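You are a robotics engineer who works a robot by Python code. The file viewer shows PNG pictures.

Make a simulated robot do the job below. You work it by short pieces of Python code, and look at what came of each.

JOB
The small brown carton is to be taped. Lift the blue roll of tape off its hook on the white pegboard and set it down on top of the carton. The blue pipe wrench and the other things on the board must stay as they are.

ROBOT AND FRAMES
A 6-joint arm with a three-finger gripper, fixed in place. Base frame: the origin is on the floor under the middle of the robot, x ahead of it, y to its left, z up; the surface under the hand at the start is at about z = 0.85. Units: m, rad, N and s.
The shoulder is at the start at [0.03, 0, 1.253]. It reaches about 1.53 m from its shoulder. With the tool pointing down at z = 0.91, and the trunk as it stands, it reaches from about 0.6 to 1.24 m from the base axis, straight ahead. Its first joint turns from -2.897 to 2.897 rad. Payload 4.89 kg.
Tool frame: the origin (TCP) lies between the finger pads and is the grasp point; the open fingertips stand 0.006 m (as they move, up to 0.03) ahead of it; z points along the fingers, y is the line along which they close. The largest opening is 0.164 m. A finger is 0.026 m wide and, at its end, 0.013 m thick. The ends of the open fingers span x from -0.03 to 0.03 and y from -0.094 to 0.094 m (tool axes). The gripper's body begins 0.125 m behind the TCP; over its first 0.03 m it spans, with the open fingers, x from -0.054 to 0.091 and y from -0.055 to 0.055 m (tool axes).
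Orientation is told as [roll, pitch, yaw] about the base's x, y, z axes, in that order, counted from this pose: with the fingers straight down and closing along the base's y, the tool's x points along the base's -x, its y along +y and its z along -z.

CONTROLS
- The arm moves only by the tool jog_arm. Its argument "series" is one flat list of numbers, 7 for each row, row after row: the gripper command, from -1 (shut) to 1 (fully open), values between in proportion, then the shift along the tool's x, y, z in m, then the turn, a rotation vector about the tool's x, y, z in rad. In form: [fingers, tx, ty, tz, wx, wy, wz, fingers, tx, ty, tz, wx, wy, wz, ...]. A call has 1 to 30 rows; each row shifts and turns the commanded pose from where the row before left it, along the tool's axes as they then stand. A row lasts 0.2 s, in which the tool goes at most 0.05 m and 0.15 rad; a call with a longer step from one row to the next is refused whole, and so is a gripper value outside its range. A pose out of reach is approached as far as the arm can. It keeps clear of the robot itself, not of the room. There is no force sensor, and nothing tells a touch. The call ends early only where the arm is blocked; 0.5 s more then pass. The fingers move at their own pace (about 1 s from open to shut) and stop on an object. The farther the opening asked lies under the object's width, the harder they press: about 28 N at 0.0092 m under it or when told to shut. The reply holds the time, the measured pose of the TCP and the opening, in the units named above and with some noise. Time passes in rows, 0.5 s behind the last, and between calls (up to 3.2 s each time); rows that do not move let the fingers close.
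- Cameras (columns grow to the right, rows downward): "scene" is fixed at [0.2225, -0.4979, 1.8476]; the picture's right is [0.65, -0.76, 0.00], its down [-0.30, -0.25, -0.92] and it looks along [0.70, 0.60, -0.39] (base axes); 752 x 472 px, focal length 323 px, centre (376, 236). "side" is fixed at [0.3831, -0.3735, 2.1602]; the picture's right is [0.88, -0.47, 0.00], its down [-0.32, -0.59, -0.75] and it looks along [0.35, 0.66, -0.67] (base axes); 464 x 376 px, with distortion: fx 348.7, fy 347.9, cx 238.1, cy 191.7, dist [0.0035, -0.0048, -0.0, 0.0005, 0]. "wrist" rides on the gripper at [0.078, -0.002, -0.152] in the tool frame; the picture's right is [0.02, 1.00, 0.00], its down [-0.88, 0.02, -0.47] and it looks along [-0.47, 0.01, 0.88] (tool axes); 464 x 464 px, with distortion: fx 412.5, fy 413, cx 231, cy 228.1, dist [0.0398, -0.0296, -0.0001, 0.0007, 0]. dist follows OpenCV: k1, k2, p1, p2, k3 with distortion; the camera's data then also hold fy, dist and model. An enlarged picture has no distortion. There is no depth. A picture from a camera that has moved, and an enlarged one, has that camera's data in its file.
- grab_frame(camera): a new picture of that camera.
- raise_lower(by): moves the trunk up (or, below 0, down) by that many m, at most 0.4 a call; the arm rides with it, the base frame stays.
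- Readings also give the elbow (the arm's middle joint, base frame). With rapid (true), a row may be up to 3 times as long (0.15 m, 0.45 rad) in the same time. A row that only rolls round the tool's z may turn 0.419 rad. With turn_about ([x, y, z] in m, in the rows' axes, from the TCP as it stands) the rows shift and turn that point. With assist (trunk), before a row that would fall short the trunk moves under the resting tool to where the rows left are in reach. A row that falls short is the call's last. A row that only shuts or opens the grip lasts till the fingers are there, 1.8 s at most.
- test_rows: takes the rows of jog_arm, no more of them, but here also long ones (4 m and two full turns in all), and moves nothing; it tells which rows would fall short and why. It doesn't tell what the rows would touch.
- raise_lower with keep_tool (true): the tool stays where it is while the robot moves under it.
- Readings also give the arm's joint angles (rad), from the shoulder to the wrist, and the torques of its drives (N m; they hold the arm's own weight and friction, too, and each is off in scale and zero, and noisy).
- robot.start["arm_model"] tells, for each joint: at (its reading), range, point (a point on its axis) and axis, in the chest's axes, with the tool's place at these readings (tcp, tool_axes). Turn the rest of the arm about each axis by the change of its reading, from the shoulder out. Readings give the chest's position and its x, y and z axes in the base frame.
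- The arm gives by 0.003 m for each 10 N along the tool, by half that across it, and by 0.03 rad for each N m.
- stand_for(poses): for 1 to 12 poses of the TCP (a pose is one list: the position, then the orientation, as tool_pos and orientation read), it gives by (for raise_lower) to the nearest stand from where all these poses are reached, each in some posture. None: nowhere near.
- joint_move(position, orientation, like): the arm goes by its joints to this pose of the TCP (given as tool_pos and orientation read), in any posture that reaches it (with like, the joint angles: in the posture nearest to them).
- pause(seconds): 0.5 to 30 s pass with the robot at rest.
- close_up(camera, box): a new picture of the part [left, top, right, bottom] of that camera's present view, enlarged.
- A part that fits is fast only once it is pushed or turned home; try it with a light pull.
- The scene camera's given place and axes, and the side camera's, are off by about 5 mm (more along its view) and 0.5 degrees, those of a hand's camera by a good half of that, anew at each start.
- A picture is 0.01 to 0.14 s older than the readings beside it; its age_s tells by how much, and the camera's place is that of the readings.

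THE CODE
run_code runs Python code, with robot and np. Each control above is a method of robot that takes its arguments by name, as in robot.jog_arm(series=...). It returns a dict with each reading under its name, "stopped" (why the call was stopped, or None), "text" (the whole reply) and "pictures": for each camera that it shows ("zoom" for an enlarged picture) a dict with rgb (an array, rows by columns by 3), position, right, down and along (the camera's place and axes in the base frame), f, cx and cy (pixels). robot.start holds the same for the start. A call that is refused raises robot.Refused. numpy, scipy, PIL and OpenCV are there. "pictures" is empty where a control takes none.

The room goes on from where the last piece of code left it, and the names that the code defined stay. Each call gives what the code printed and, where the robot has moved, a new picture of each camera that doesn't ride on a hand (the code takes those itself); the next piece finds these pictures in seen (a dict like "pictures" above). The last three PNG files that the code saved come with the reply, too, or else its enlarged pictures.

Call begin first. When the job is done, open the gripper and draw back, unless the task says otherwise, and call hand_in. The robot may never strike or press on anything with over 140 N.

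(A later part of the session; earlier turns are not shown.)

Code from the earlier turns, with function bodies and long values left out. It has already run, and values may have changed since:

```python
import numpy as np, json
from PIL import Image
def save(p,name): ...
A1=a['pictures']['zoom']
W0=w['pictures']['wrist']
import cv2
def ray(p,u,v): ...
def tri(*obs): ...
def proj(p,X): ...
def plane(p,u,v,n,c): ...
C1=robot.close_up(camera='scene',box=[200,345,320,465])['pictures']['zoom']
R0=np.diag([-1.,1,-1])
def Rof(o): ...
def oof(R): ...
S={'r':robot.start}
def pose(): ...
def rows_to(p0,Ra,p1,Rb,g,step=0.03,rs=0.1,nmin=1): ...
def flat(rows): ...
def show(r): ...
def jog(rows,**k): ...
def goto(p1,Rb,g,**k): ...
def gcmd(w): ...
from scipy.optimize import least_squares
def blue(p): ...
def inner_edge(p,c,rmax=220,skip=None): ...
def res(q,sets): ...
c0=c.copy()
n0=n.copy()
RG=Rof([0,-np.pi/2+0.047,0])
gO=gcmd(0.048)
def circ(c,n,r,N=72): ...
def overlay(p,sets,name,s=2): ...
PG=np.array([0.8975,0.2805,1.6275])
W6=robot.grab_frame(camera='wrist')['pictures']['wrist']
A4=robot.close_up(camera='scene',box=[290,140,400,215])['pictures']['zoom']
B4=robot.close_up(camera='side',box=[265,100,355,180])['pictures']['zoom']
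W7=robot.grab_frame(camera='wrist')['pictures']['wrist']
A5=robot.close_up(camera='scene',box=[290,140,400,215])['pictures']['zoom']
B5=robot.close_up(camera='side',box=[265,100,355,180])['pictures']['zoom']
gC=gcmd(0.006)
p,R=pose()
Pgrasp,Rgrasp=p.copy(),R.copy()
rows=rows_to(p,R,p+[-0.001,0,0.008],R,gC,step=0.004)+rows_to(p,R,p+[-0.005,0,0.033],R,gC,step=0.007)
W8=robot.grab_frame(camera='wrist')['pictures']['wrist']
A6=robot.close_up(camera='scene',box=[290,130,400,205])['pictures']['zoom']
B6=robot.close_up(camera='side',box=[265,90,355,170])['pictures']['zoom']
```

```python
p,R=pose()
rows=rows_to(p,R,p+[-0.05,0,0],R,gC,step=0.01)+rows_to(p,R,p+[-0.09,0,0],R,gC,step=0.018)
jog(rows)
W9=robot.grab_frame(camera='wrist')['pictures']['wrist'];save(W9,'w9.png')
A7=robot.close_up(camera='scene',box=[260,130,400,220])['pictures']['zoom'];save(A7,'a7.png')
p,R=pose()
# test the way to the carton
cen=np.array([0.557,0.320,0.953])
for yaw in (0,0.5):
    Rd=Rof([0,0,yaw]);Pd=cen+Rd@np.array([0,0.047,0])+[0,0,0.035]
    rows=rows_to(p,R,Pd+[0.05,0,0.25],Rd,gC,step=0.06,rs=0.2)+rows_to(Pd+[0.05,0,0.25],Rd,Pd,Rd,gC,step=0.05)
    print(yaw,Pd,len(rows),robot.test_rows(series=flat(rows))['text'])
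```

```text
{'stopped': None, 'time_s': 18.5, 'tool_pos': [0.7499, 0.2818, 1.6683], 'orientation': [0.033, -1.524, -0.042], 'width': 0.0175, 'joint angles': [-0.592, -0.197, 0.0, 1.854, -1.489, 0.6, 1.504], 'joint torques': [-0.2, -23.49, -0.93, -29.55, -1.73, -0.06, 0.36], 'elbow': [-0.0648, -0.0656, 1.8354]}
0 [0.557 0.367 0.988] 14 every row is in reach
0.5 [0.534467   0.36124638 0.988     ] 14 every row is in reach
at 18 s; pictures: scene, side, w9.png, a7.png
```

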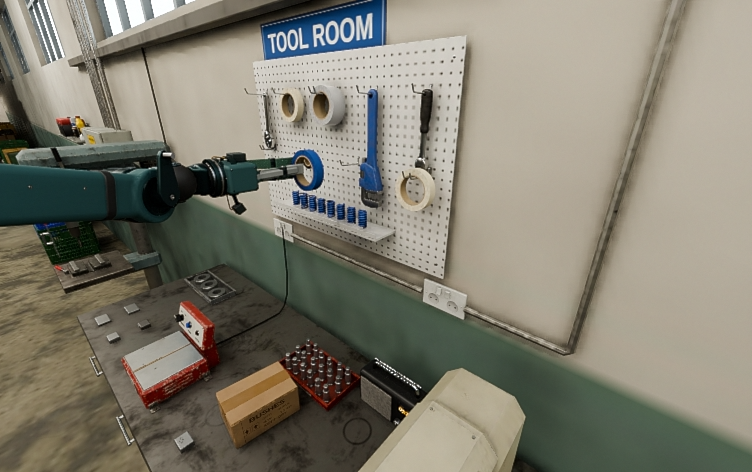

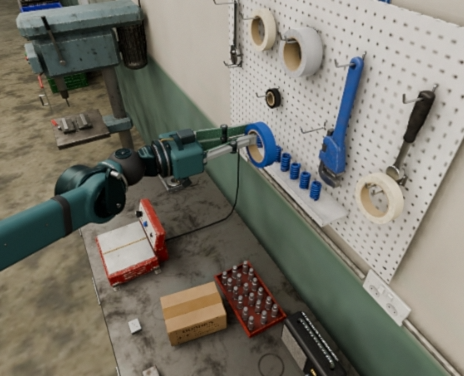

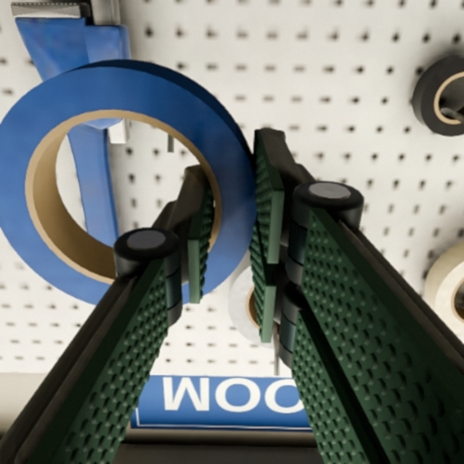

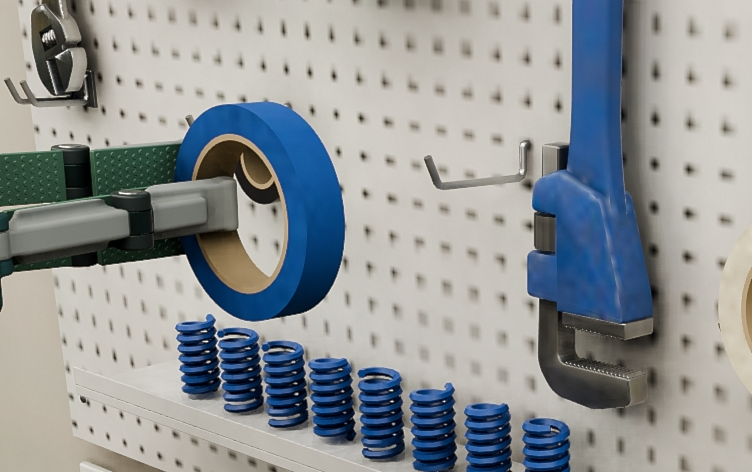

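```python
goto([0.58,0.367,1.24],R0,gC,step=0.022,rs=0.065)
W10=robot.grab_frame(camera='wrist')['pictures']['wrist'];save(W10,'w10.png')
```

```text
{'stopped': None, 'time_s': 23.7, 'tool_pos': [0.5801, 0.3654, 1.2404], 'orientation': [-0.005, 0.001, -0.002], 'width': 0.0175, 'joint angles': [-0.588, 0.176, 0.0, 2.149, -0.002, 1.574, 0.592], 'joint torques': [-0.61, -34.31, -0.85, -24.58, 0.04, 0.27, 0.38], 'elbow': [0.1142, 0.0581, 1.8364]}
at 24 s; pictures: scene, side, w10.png
```

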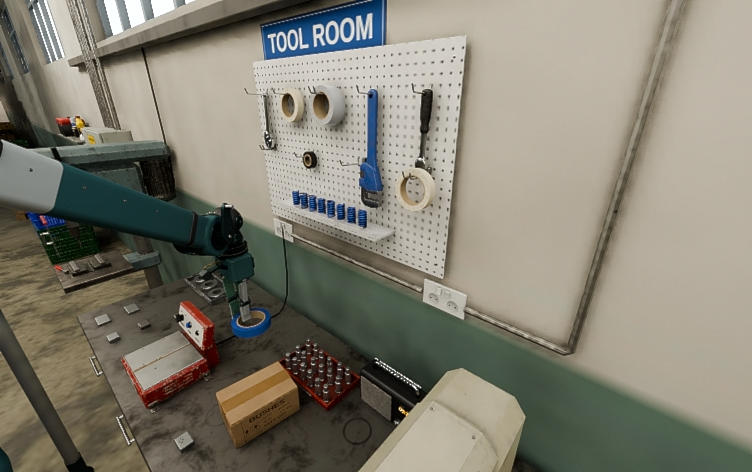

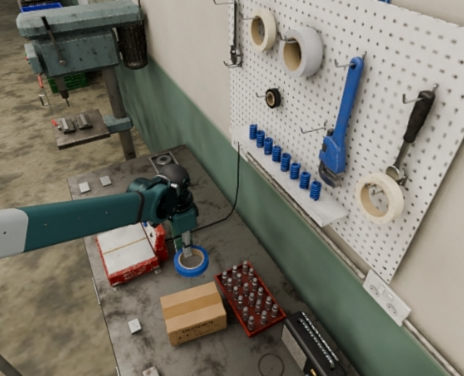

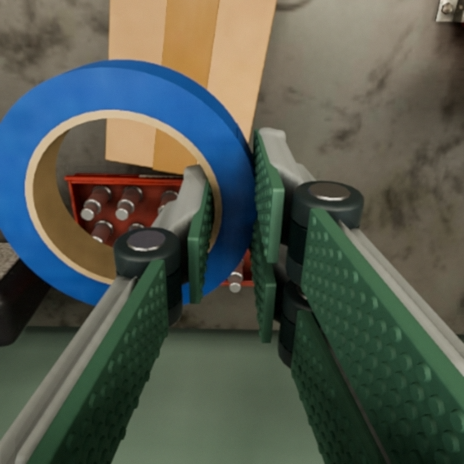

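```python
print(tri((W0,257,66),(W10,105,159)))
Z1=robot.close_up(camera='wrist',box=[70,110,190,210])['pictures']['zoom'];save(Z1,'z1.png')
goto([0.56,0.29,1.12],R0,gC,step=0.02)
W11=robot.grab_frame(camera='wrist')['pictures']['wrist'];save(W11,'w11.png')
goto([0.555,0.367,1.08],R0,gC,step=0.02)
W12=robot.grab_frame(camera='wrist')['pictures']['wrist'];save(W12,'w12.png')
```

```text
(array([0.6521, 0.2297, 0.9565]), [0.0016, 0.0016])
{'stopped': None, 'time_s': 25.8, 'tool_pos': [0.5618, 0.2913, 1.1207], 'orientation': [0.001, 0.002, 0.0], 'width': 0.0175, 'joint angles': [-0.499, 0.248, 0.0, 2.419, 0.002, 1.573, 0.503], 'joint torques': [0.81, -34.49, -1.04, -18.94, 0.23, 0.15, 0.27], 'elbow': [0.1584, 0.0708, 1.8254]}
{'stopped': None, 'time_s': 27.3, 'tool_pos': [0.5553, 0.3657, 1.0786], 'orientation': [-0.001, 0.002, 0.0], 'width': 0.0175, 'joint angles': [-0.609, 0.354, 0.0, 2.485, 0.0, 1.573, 0.611], 'joint torques': [-0.87, -37.53, -1.51, -19.69, -0.09, 0.48, 0.35], 'elbow': [0.1976, 0.1215, 1.8094]}
at 27 s; pictures: scene, side, z1.png, w11.png, w12.png
```

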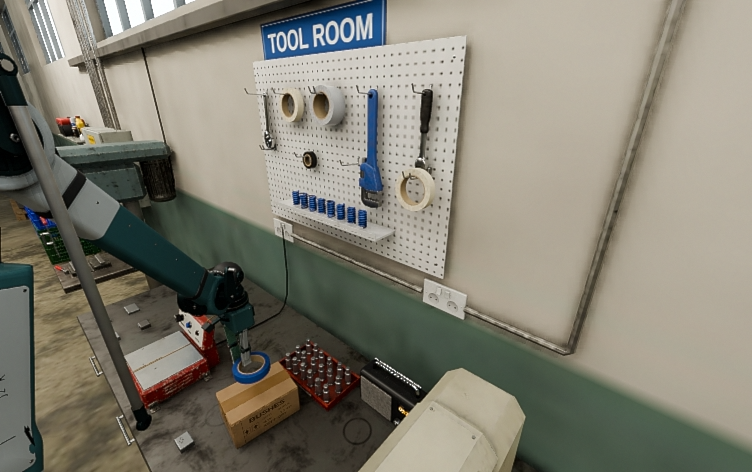

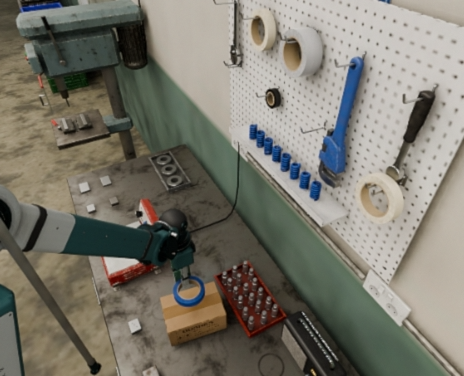

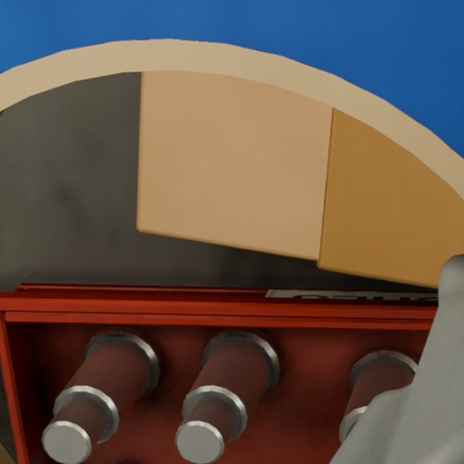

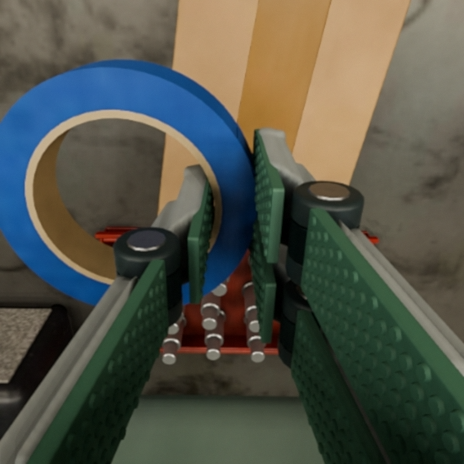

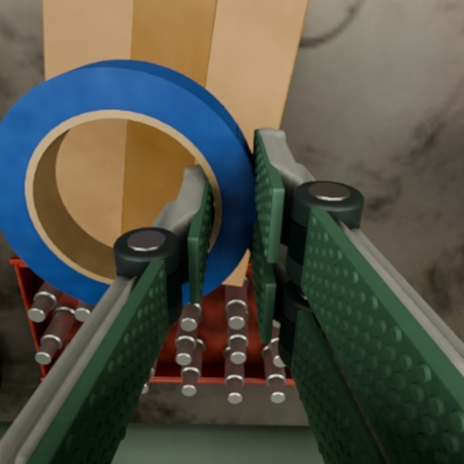

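```python
def edges(p,v):
    im=np.asarray(p['rgb']).astype(float)[v-1:v+2].mean(0);m=(im[:,0]-im[:,2])
    idx=np.where(m>35)[0];return idx[0]-.5,idx[-1]+.5
E={}
for nm,p_ in (('10',W10),('11',W11),('12',W12)):
    E[nm]=[(v,*edges(p_,v)) for v in (4,20,40,55)];print(nm,E[nm])
def r2(q):
    out=[]
    for nm,p_ in (('10',W10),('11',W11),('12',W12)):
        for v,a,b in E[nm]:
            for u,y0 in ((a,q[1]),(b,q[2])):
                X=plane(p_,u,v,[0,0,1],q[0]);out.append(X[1]-(y0+q[3]*(X[0]-0.56)))
    return out
f=least_squares(r2,[0.955,0.25,0.39,-0.15],loss='soft_l1',f_scale=0.001);print(f.x.round(4),np.round(f.fun,4))
print(tri((W0,257,66),(Z1,137,229)),plane(Z1,137,229,[0,0,1],f.x[0]))
print('rod end',tri((seen['scene'],143,421),(seen['side'],94,368)))
# roll in the tool frame
p,R=pose()
e=[(u,v) for u,v in inner_edge(W12,(120,190),rmax=115) if v<215 and u<200]
def r3(q):
    n=np.array([q[3],q[4],1]);n/=np.linalg.norm(n)
    return [np.linalg.norm(plane(W12,u,v,n,n@q[:3])-q[:3])-0.0415 for u,v in e]
g=least_squares(lambda q:r3([*q,0,0]),[0.555,0.32,1.07],loss='soft_l1',f_scale=0.0005);print(g.x,R.T@(g.x-p),np.std(g.fun))
print('from grasp',Rgrasp.T@(c0-Pgrasp),Rgrasp.T@n0)
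```

```text
10 [(4, np.float64(107.5), np.float64(277.5)), (20, np.float64(107.5), np.float64(273.5)), (40, np.float64(107.5), np.float64(269.5)), (55, np.float64(106.5), np.float64(266.5))]
11 [(4, np.float64(176.5), np.float64(410.5)), (20, np.float64(175.5), np.float64(404.5)), (40, np.float64(173.5), np.float64(398.5)), (55, np.float64(172.5), np.float64(393.5))]
12 [(4, np.float64(40.5), np.float64(309.5)), (20, np.float64(41.5), np.float64(305.5)), (40, np.float64(41.5), np.float64(300.5)), (55, np.float64(42.5), np.float64(297.5))]
[ 0.9619  0.2435  0.3959 -0.158 ] [-0.0009  0.0007 -0.0005  0.0001  0.      0.0001 -0.0005  0.0002  0.
 -0.0001  0.0004 -0.0005  0.0004  0.      0.0007  0.0001  0.0001 -0.
  0.0003 -0.0002 -0.0002 -0.0003  0.0001 -0.    ]
(array([0.6525, 0.2299, 0.9556]), [0.0014, 0.0014]) [0.64906046 0.23124508 0.96189108]
rod end (array([0.253 , 0.064 , 1.3353]), [0.0042, 0.0042])
Traceback (most recent call last):
  File "code17", line 23, in <module>
    g=least_squares(lambda q:r3([*q,0,0]),[0.555,0.32,1.07],loss='soft_l1',f_scale=0.0005);print(g.x,R.T@(g.x-p),np.std(g.fun))
  File "code17", line 23, in <lambda>
    g=least_squares(lambda q:r3([*q,0,0]),[0.555,0.32,1.07],loss='soft_l1',f_scale=0.0005);print(g.x,R.T@(g.x-p),np.std(g.fun))
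                             ~~^^^^^^^^^^
  File "code17", line 21, in r3
    n=np.array([q[3],q[4],1]);n/=np.linalg.norm(n)
                              ^^^^^^^^^^^^^^^^^^^^
numpy._core._exceptions._UFuncOutputCastingError: Cannot cast ufunc 'divide' output from dtype('float64') to dtype('int64') with casting rule 'same_kind'
at 27 s; pictures: none, as the robot has not moved
```

```python
def r3(q):
    n=np.array([q[3],q[4],1.]);n/=np.linalg.norm(n)
    return [np.linalg.norm(plane(W12,u,v,n,n@np.array(q[:3]))-np.array(q[:3]))-0.0415 for u,v in e]
g=least_squares(lambda q:r3([*q,0.,0.]),[0.555,0.32,1.07],loss='soft_l1',f_scale=0.0005);print(g.x,R.T@(g.x-p),np.std(g.fun))
print('from grasp',Rgrasp.T@(c0-Pgrasp),Rgrasp.T@n0)
goto([0.555,0.368,1.008],R0,gC,step=0.012)
C3=robot.close_up(camera='scene',box=[205,350,315,440])['pictures']['zoom'];save(C3,'c3.png')
C4=robot.close_up(camera='side',box=[150,270,240,350])['pictures']['zoom'];save(C4,'c4.png')
W13=robot.grab_frame(camera='wrist')['pictures']['wrist'];save(W13,'w13.png')
```

```text
[0.55266944 0.32063006 1.07024067] [ 0.00261384 -0.04506156  0.00840964] 3.9016382234006843e-05
from grasp [ 0.00036765 -0.04282752  0.00860861] [0.00305513 0.00889387 0.99995578]
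{'stopped': None, 'time_s': 29.0, 'tool_pos': [0.5544, 0.3701, 1.0081], 'orientation': [0.003, 0.0, 0.0], 'width': 0.0175, 'joint angles': [-0.613, 0.475, 0.0, 2.623, 0.002, 1.569, 0.614], 'joint torques': [-0.45, -39.87, -0.67, -15.67, 0.15, 0.31, 0.26], 'elbow': [0.2512, 0.1541, 1.7788]}
at 29 s; pictures: scene, side, c3.png, c4.png, w13.png
```

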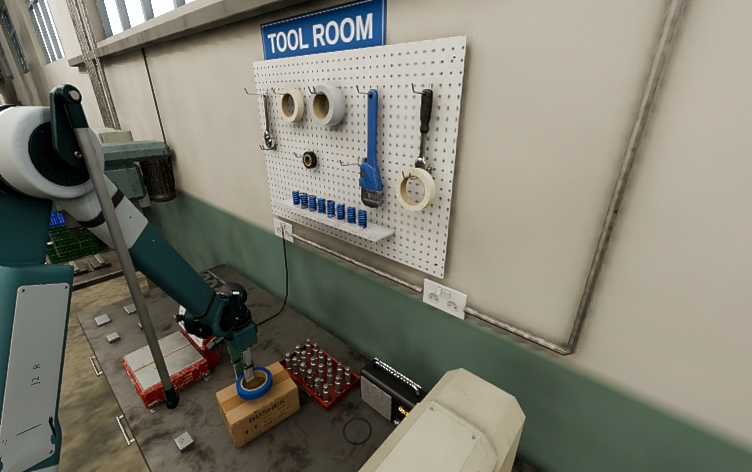

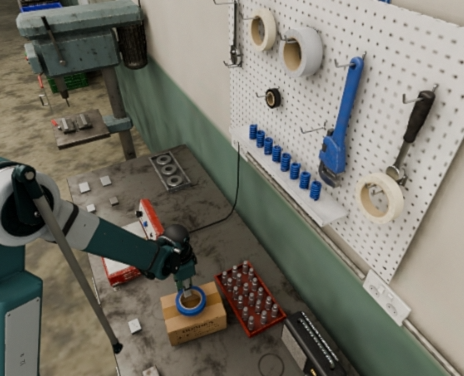

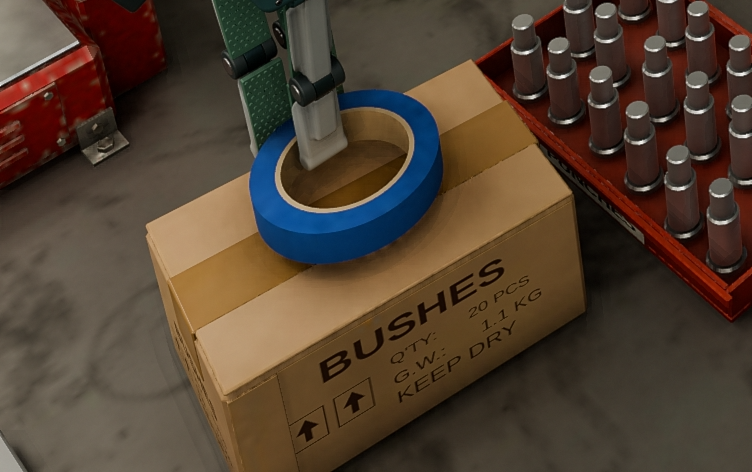

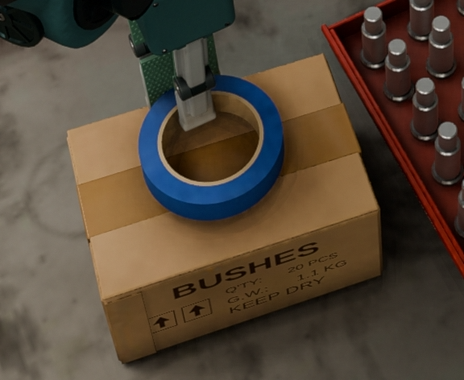

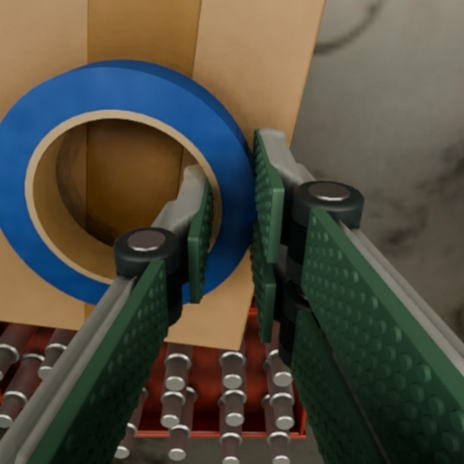

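```python
print(tri((W13,241,350),(W0,320,77)),tri((W13,241,350),(W12,243,286)))
def tape_edges(p,v):
    im=np.asarray(p['rgb']).astype(float)[v-1:v+2].mean(0);m=im[:,2]/(im[:,0]+1e-6)
    from scipy.ndimage import gaussian_filter1d
    ok=(im[:,0]-im[:,2])>35;lo=np.percentile(m[ok],10);hi=np.percentile(m[ok],80);th=(lo+hi)/2
    idx=np.where((gaussian_filter1d(m,1)<th)&ok)[0];runs=np.split(idx,np.where(np.diff(idx)>1)[0]+1);r=max(runs,key=len)
    return r[0]-.5,r[-1]+.5
V=[(p_,v,*tape_edges(p_,v)) for p_ in (W10,W11,W12,W13) for v in (4,20,35,50)]
def r4(q):
    return [ (lambda X:X[1]-(y0+q[3]*(X[0]-0.56)))(plane(p_,u,v,[0,0,1],q[0])) for p_,v,a,b in V for u,y0 in ((a,q[1]),(b,q[2]))]
f=least_squares(r4,[0.955,0.295,0.345,-0.15],loss='soft_l1',f_scale=0.001);print(f.x.round(4),np.round(f.fun,4))
goto([0.556,0.367,0.997],R0,gC,step=0.004)
```

```text
(array([0.6746, 0.3802, 0.9585]), [0.0002, 0.0002]) (array([0.6724, 0.3792, 0.9608]), [0.0011, 0.0011])
[ 0.9613  0.2952  0.3429 -0.1713] [-0.0009 -0.0006 -0.0004 -0.0001  0.0001  0.0002  0.0006 -0.0005  0.0001
 -0.      0.0002  0.0002  0.0001  0.0002  0.0001  0.0003 -0.0009 -0.0009
 -0.0009 -0.0007 -0.0009 -0.0005 -0.0003 -0.0004  0.0006  0.0006  0.0007
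  0.0007  0.0009  0.0007  0.0005  0.0007]
{'stopped': None, 'time_s': 29.9, 'tool_pos': [0.5556, 0.3668, 0.9967], 'orientation': [0.003, 0.0, 0.0], 'width': 0.0175, 'joint angles': [-0.607, 0.494, 0.0, 2.646, 0.003, 1.569, 0.609], 'joint torques': [-0.01, -41.79, -0.9, -15.45, 0.16, 0.1, 0.36], 'elbow': [0.2607, 0.1603, 1.7735]}
at 30 s; pictures: scene, side
```

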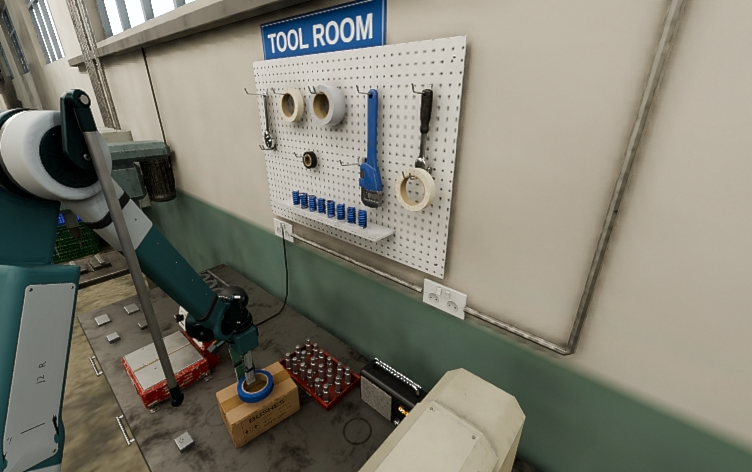

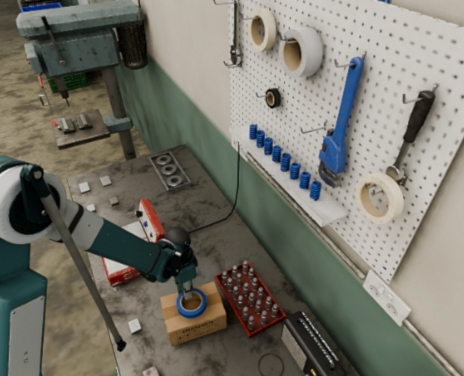

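```python
def gray(p): return cv2.cvtColor(np.asarray(p['rgb']).astype(np.uint8),cv2.COLOR_RGB2GRAY).astype(np.float32)
def ringpos(p):
    e=[(u,v) for u,v in inner_edge(p,(120,190),rmax=115) if v<215 and u<200];e=np.array(e)
    return e[:,0].min().round(2),e[:,1].min().round(2)
print(ringpos(W13))
for i in range(3):
    r=jog([[gC,0,0,0.0015,0,0,0]])
    Wk=robot.grab_frame(camera='wrist')['pictures']['wrist'];print(ringpos(Wk))
save(Wk,'wk.png')
C5=robot.close_up(camera='scene',box=[220,360,300,424])['pictures']['zoom'];save(C5,'c5.png')
```

```text
(np.float64(24.25), np.float64(109.2))
{'stopped': None, 'time_s': 30.3, 'tool_pos': [0.5548, 0.3678, 0.9935], 'orientation': [0.003, 0.0, 0.0], 'width': 0.0175, 'joint angles': [-0.607, 0.496, 0.0, 2.649, 0.002, 1.569, 0.609], 'joint torques': [0.23, -41.14, -1.19, -15.21, 0.2, 0.39, 0.31], 'elbow': [0.2617, 0.1619, 1.7725]}
(np.float64(24.25), np.float64(108.95))
{'stopped': None, 'time_s': 31.0, 'tool_pos': [0.5562, 0.3658, 0.994], 'orientation': [0.002, -0.001, 0.0], 'width': 0.0175, 'joint angles': [-0.607, 0.497, 0.0, 2.653, 0.002, 1.569, 0.609], 'joint torques': [-1.06, -41.75, -1.21, -15.26, 0.25, 0.38, 0.46], 'elbow': [0.264, 0.1606, 1.7717]}
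(np.float64(24.0), np.float64(108.95))
{'stopped': None, 'time_s': 31.5, 'tool_pos': [0.5563, 0.3666, 0.9929], 'orientation': [0.001, -0.001, -0.002], 'width': 0.0175, 'joint angles': [-0.609, 0.501, 0.0, 2.653, -0.002, 1.569, 0.611], 'joint torques': [0.94, -40.14, -1.56, -15.04, 0.5, 0.43, 0.31], 'elbow': [0.2628, 0.1622, 1.773]}
(np.float64(24.0), np.float64(108.95))
at 31 s; pictures: scene, side, wk.png, c5.png
```

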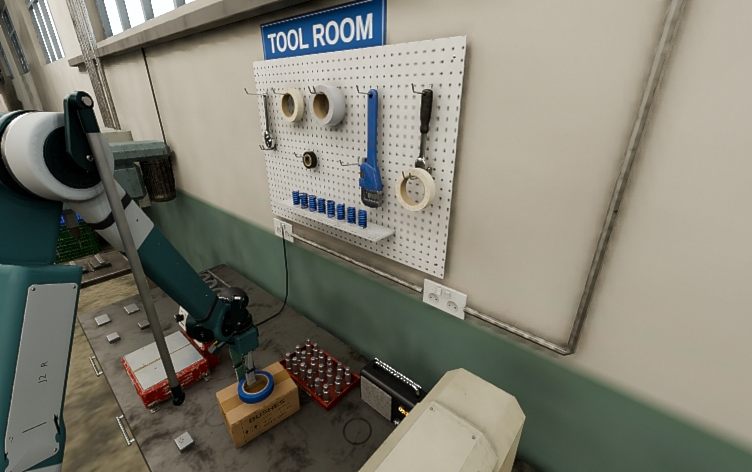

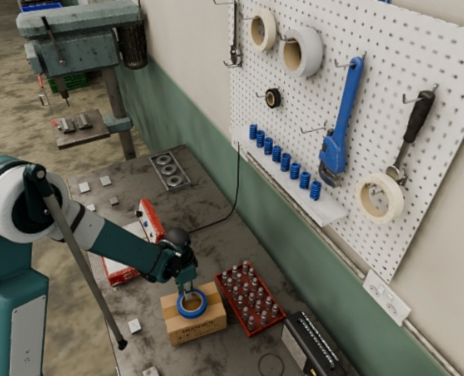

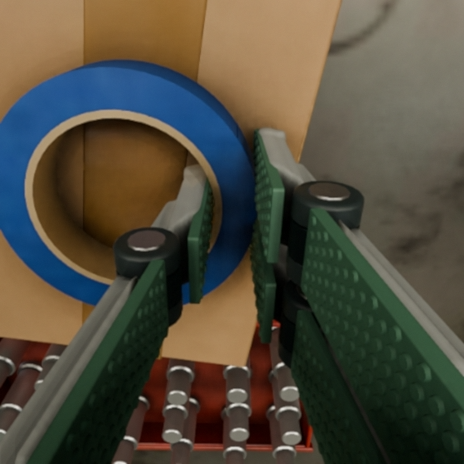

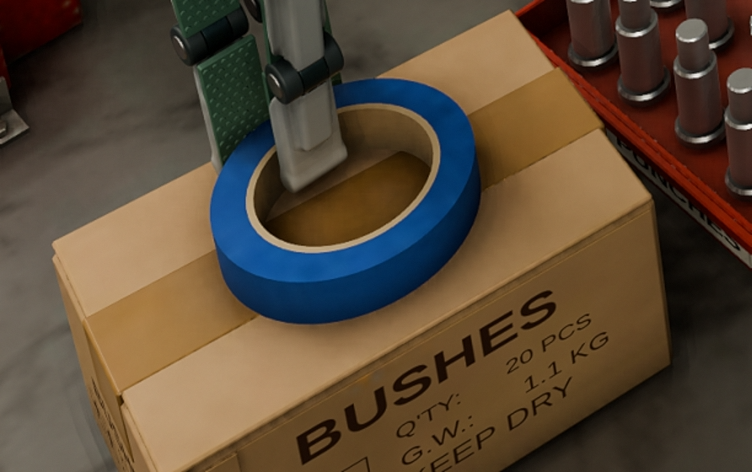

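```python
for i in range(2):
    r=jog([[gC,0,0,0.0015,0,0,0]])
    Wk=robot.grab_frame(camera='wrist')['pictures']['wrist'];rp=ringpos(Wk);print(rp)
    if r['joint torques'][1]>-38.5 or rp[0]<23.3: break
C6=robot.close_up(camera='scene',box=[220,360,300,424])['pictures']['zoom'];save(C6,'c6.png')
```

```text
{'stopped': None, 'time_s': 32.5, 'tool_pos': [0.556, 0.3647, 0.9911], 'orientation': [0.002, 0.001, -0.002], 'width': 0.0175, 'joint angles': [-0.607, 0.503, 0.0, 2.656, 0.002, 1.569, 0.609], 'joint torques': [-1.26, -36.53, -0.95, -12.94, 0.13, -0.29, 0.36], 'elbow': [0.2649, 0.1616, 1.7717]}
(np.float64(23.5), np.float64(109.2))
at 33 s; pictures: scene, side, c6.png
```

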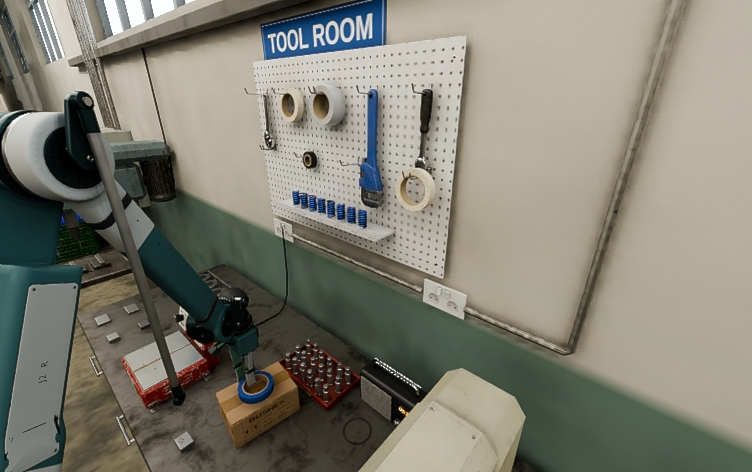

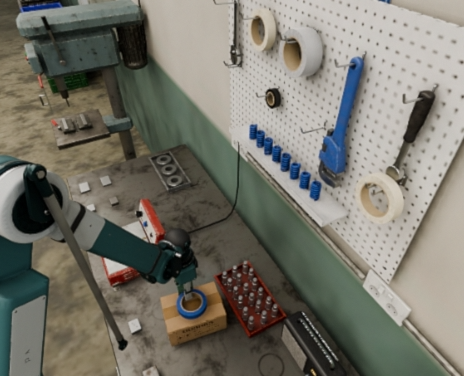

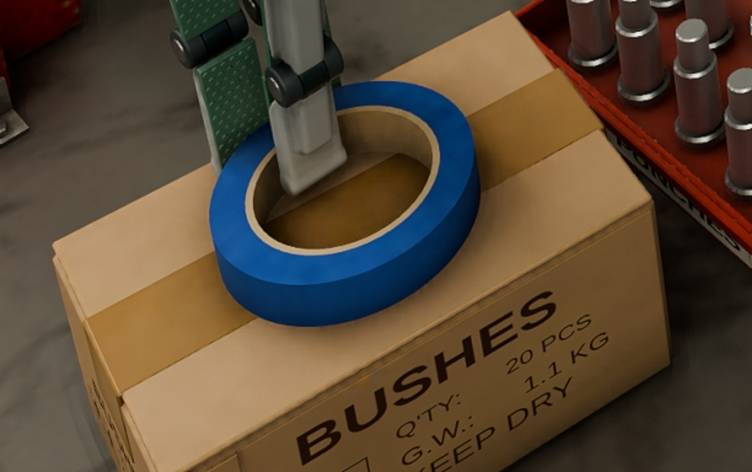

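```python
jog([[gC,0,0,-0.0007,0,0,0]]+[[gcmd(w),0,0,0,0,0,0] for w in (0.016,0.026,0.046)])
C7=robot.close_up(camera='scene',box=[220,360,300,424])['pictures']['zoom'];save(C7,'c7.png')
if S['r']['width']>0.04:
    jog([[gcmd(0.046),0,0,-0.008,0,0,0]]*5+[[gcmd(0.046),0,0,-0.02,0,0,0]]*4)
C8=robot.close_up(camera='scene',box=[205,345,315,440])['pictures']['zoom'];save(C8,'c8.png')
```

```text
{'stopped': None, 'time_s': 34.4, 'tool_pos': [0.5556, 0.3663, 0.9899], 'orientation': [0.001, 0.001, -0.002], 'width': 0.0462, 'joint angles': [-0.607, 0.506, 0.0, 2.66, 0.0, 1.571, 0.609], 'joint torques': [-0.42, -40.58, -1.16, -13.84, 0.31, 0.23, 0.39], 'elbow': [0.2643, 0.164, 1.7717]}
{'stopped': None, 'time_s': 37.3, 'tool_pos': [0.5537, 0.367, 1.1121], 'orientation': [0.002, 0.001, -0.002], 'width': 0.0461, 'joint angles': [-0.609, 0.304, 0.0, 2.417, 0.0, 1.569, 0.611], 'joint torques': [-0.14, -37.22, -1.72, -19.3, 0.1, 0.17, 0.44], 'elbow': [0.1765, 0.1002, 1.8209]}
at 37 s; pictures: scene, side, c7.png, c8.png
```

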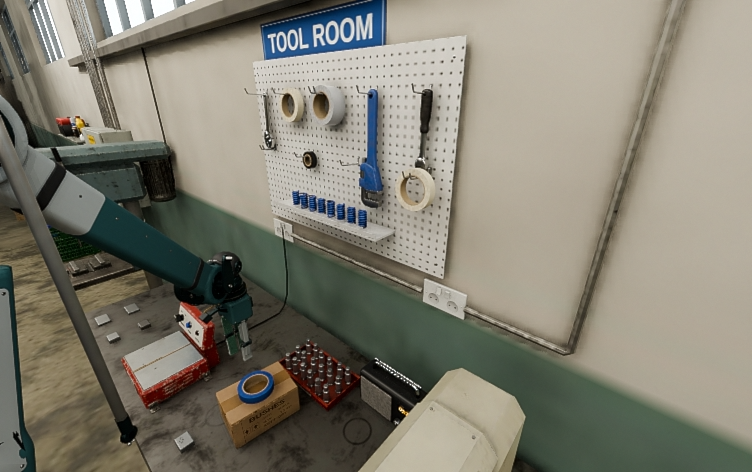

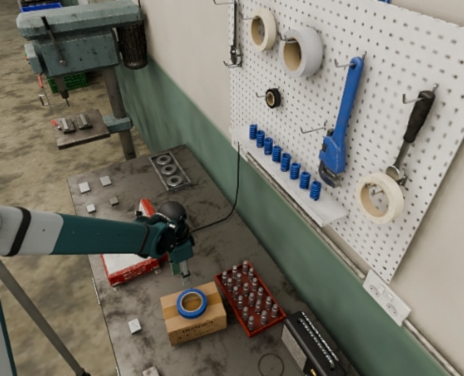

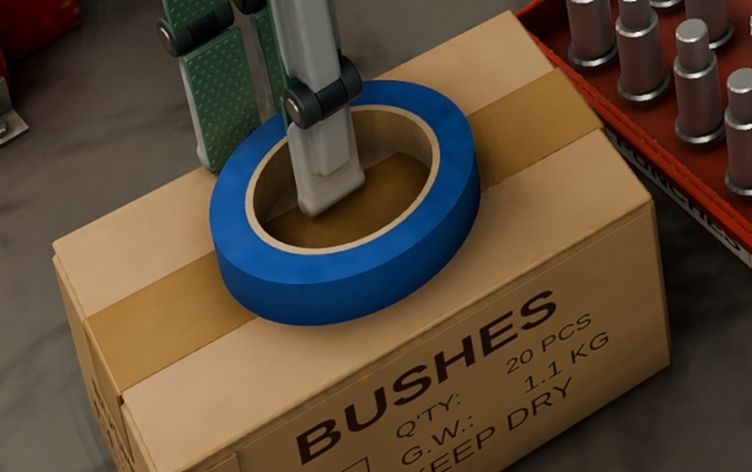

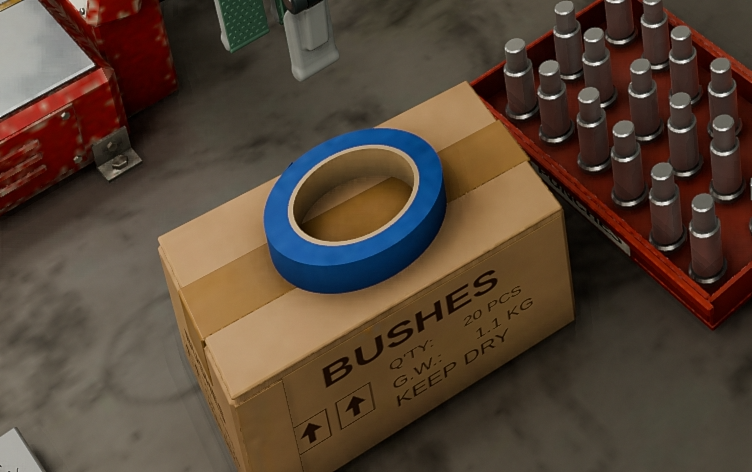

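```python
jog([[1,0,0,-0.03,0,0,0]]*8)
robot.pause(seconds=2)
A9=robot.close_up(camera='scene',box=[300,130,420,230])['pictures']['zoom']
C9=robot.close_up(camera='scene',box=[200,345,320,465])['pictures']['zoom']
Image.fromarray(np.hstack([A1['rgb'],A9['rgb']]).astype(np.uint8)).save('cmp_board.png')
Image.fromarray(np.hstack([C1['rgb'],C9['rgb']]).astype(np.uint8)).save('cmp_carton.png')
save(robot.grab_frame(camera='wrist')['pictures']['wrist'],'wend.png')
```

```text
{'stopped': None, 'time_s': 39.3, 'tool_pos': [0.5544, 0.3634, 1.35], 'orientation': [0.002, 0.0, -0.005], 'width': 0.1638, 'joint angles': [-0.604, 0.047, 0.0, 1.941, 0.003, 1.569, 0.606], 'joint torques': [0.35, -31.56, -0.92, -25.95, 0.03, 0.3, 0.34], 'elbow': [0.051, 0.0179, 1.8474]}
at 41 s; pictures: scene, side, cmp_board.png, cmp_carton.png, wend.png
```

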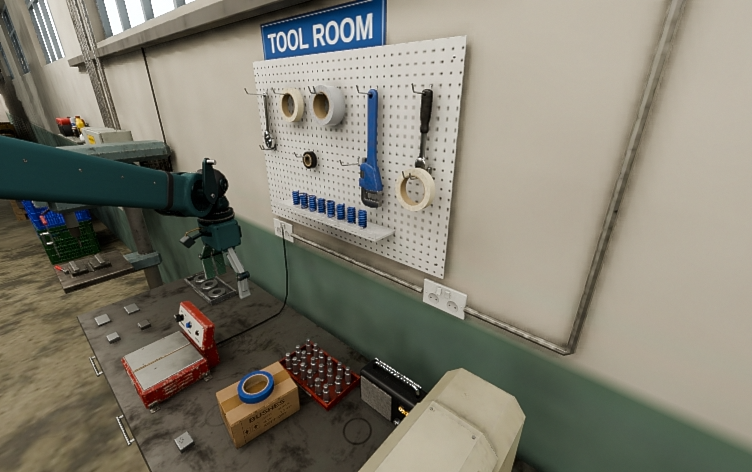

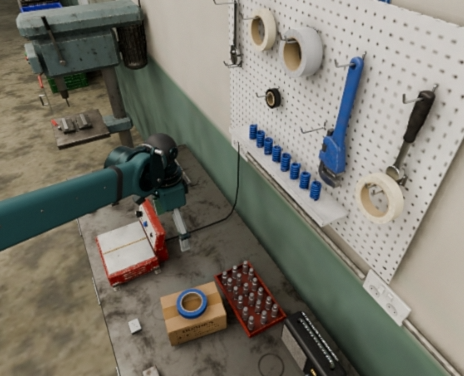

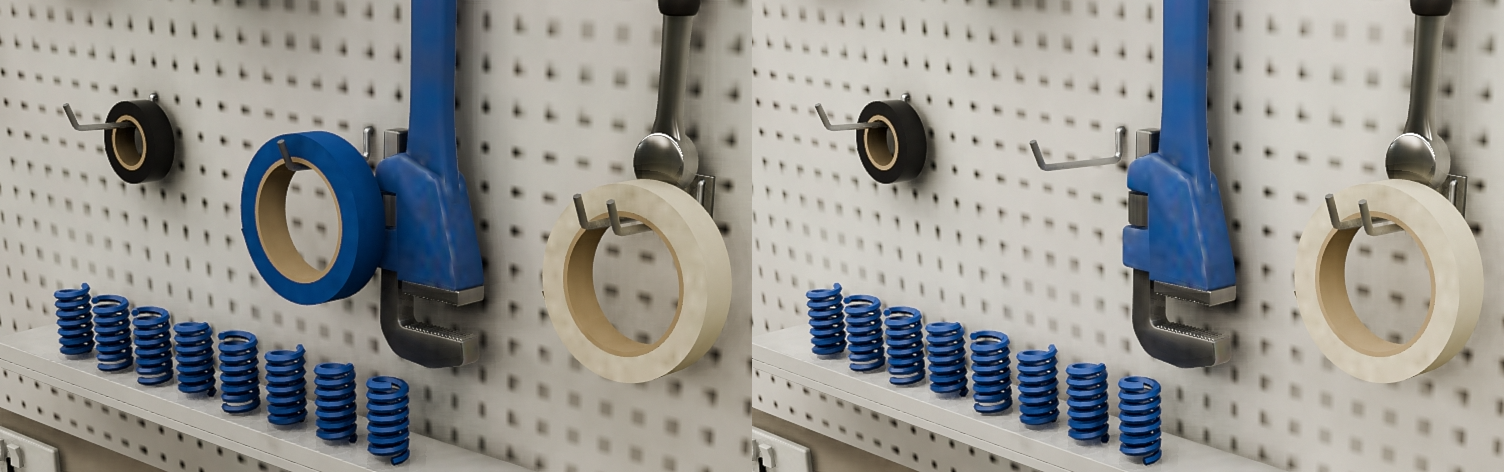

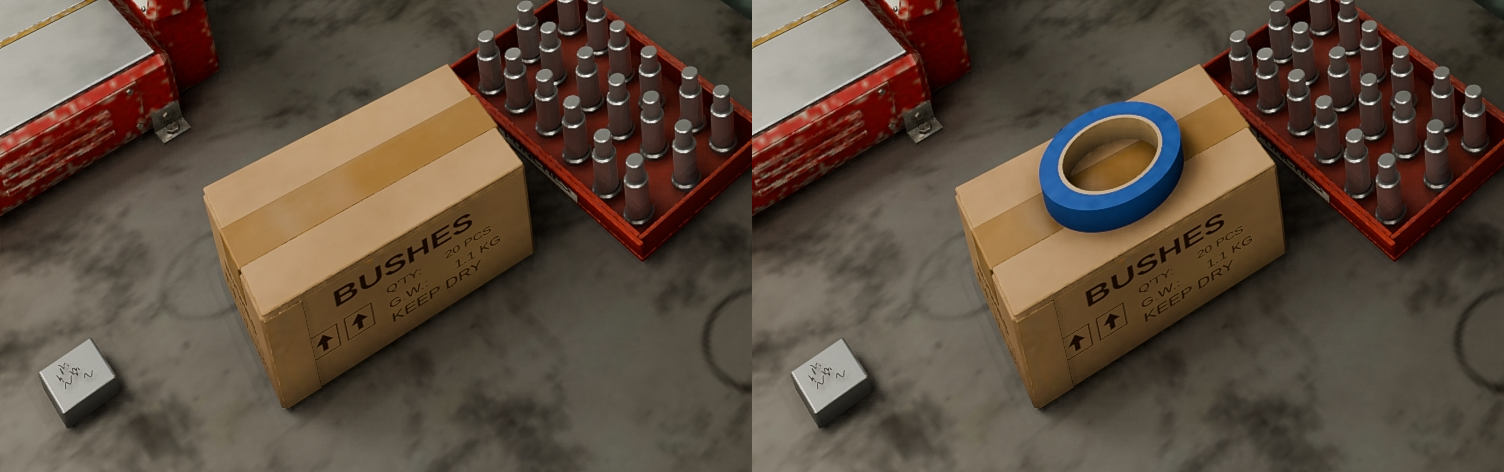

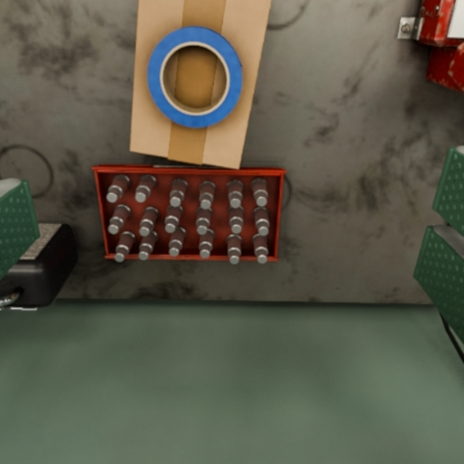

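Request:
hand_in()

```text
Handed in.
```

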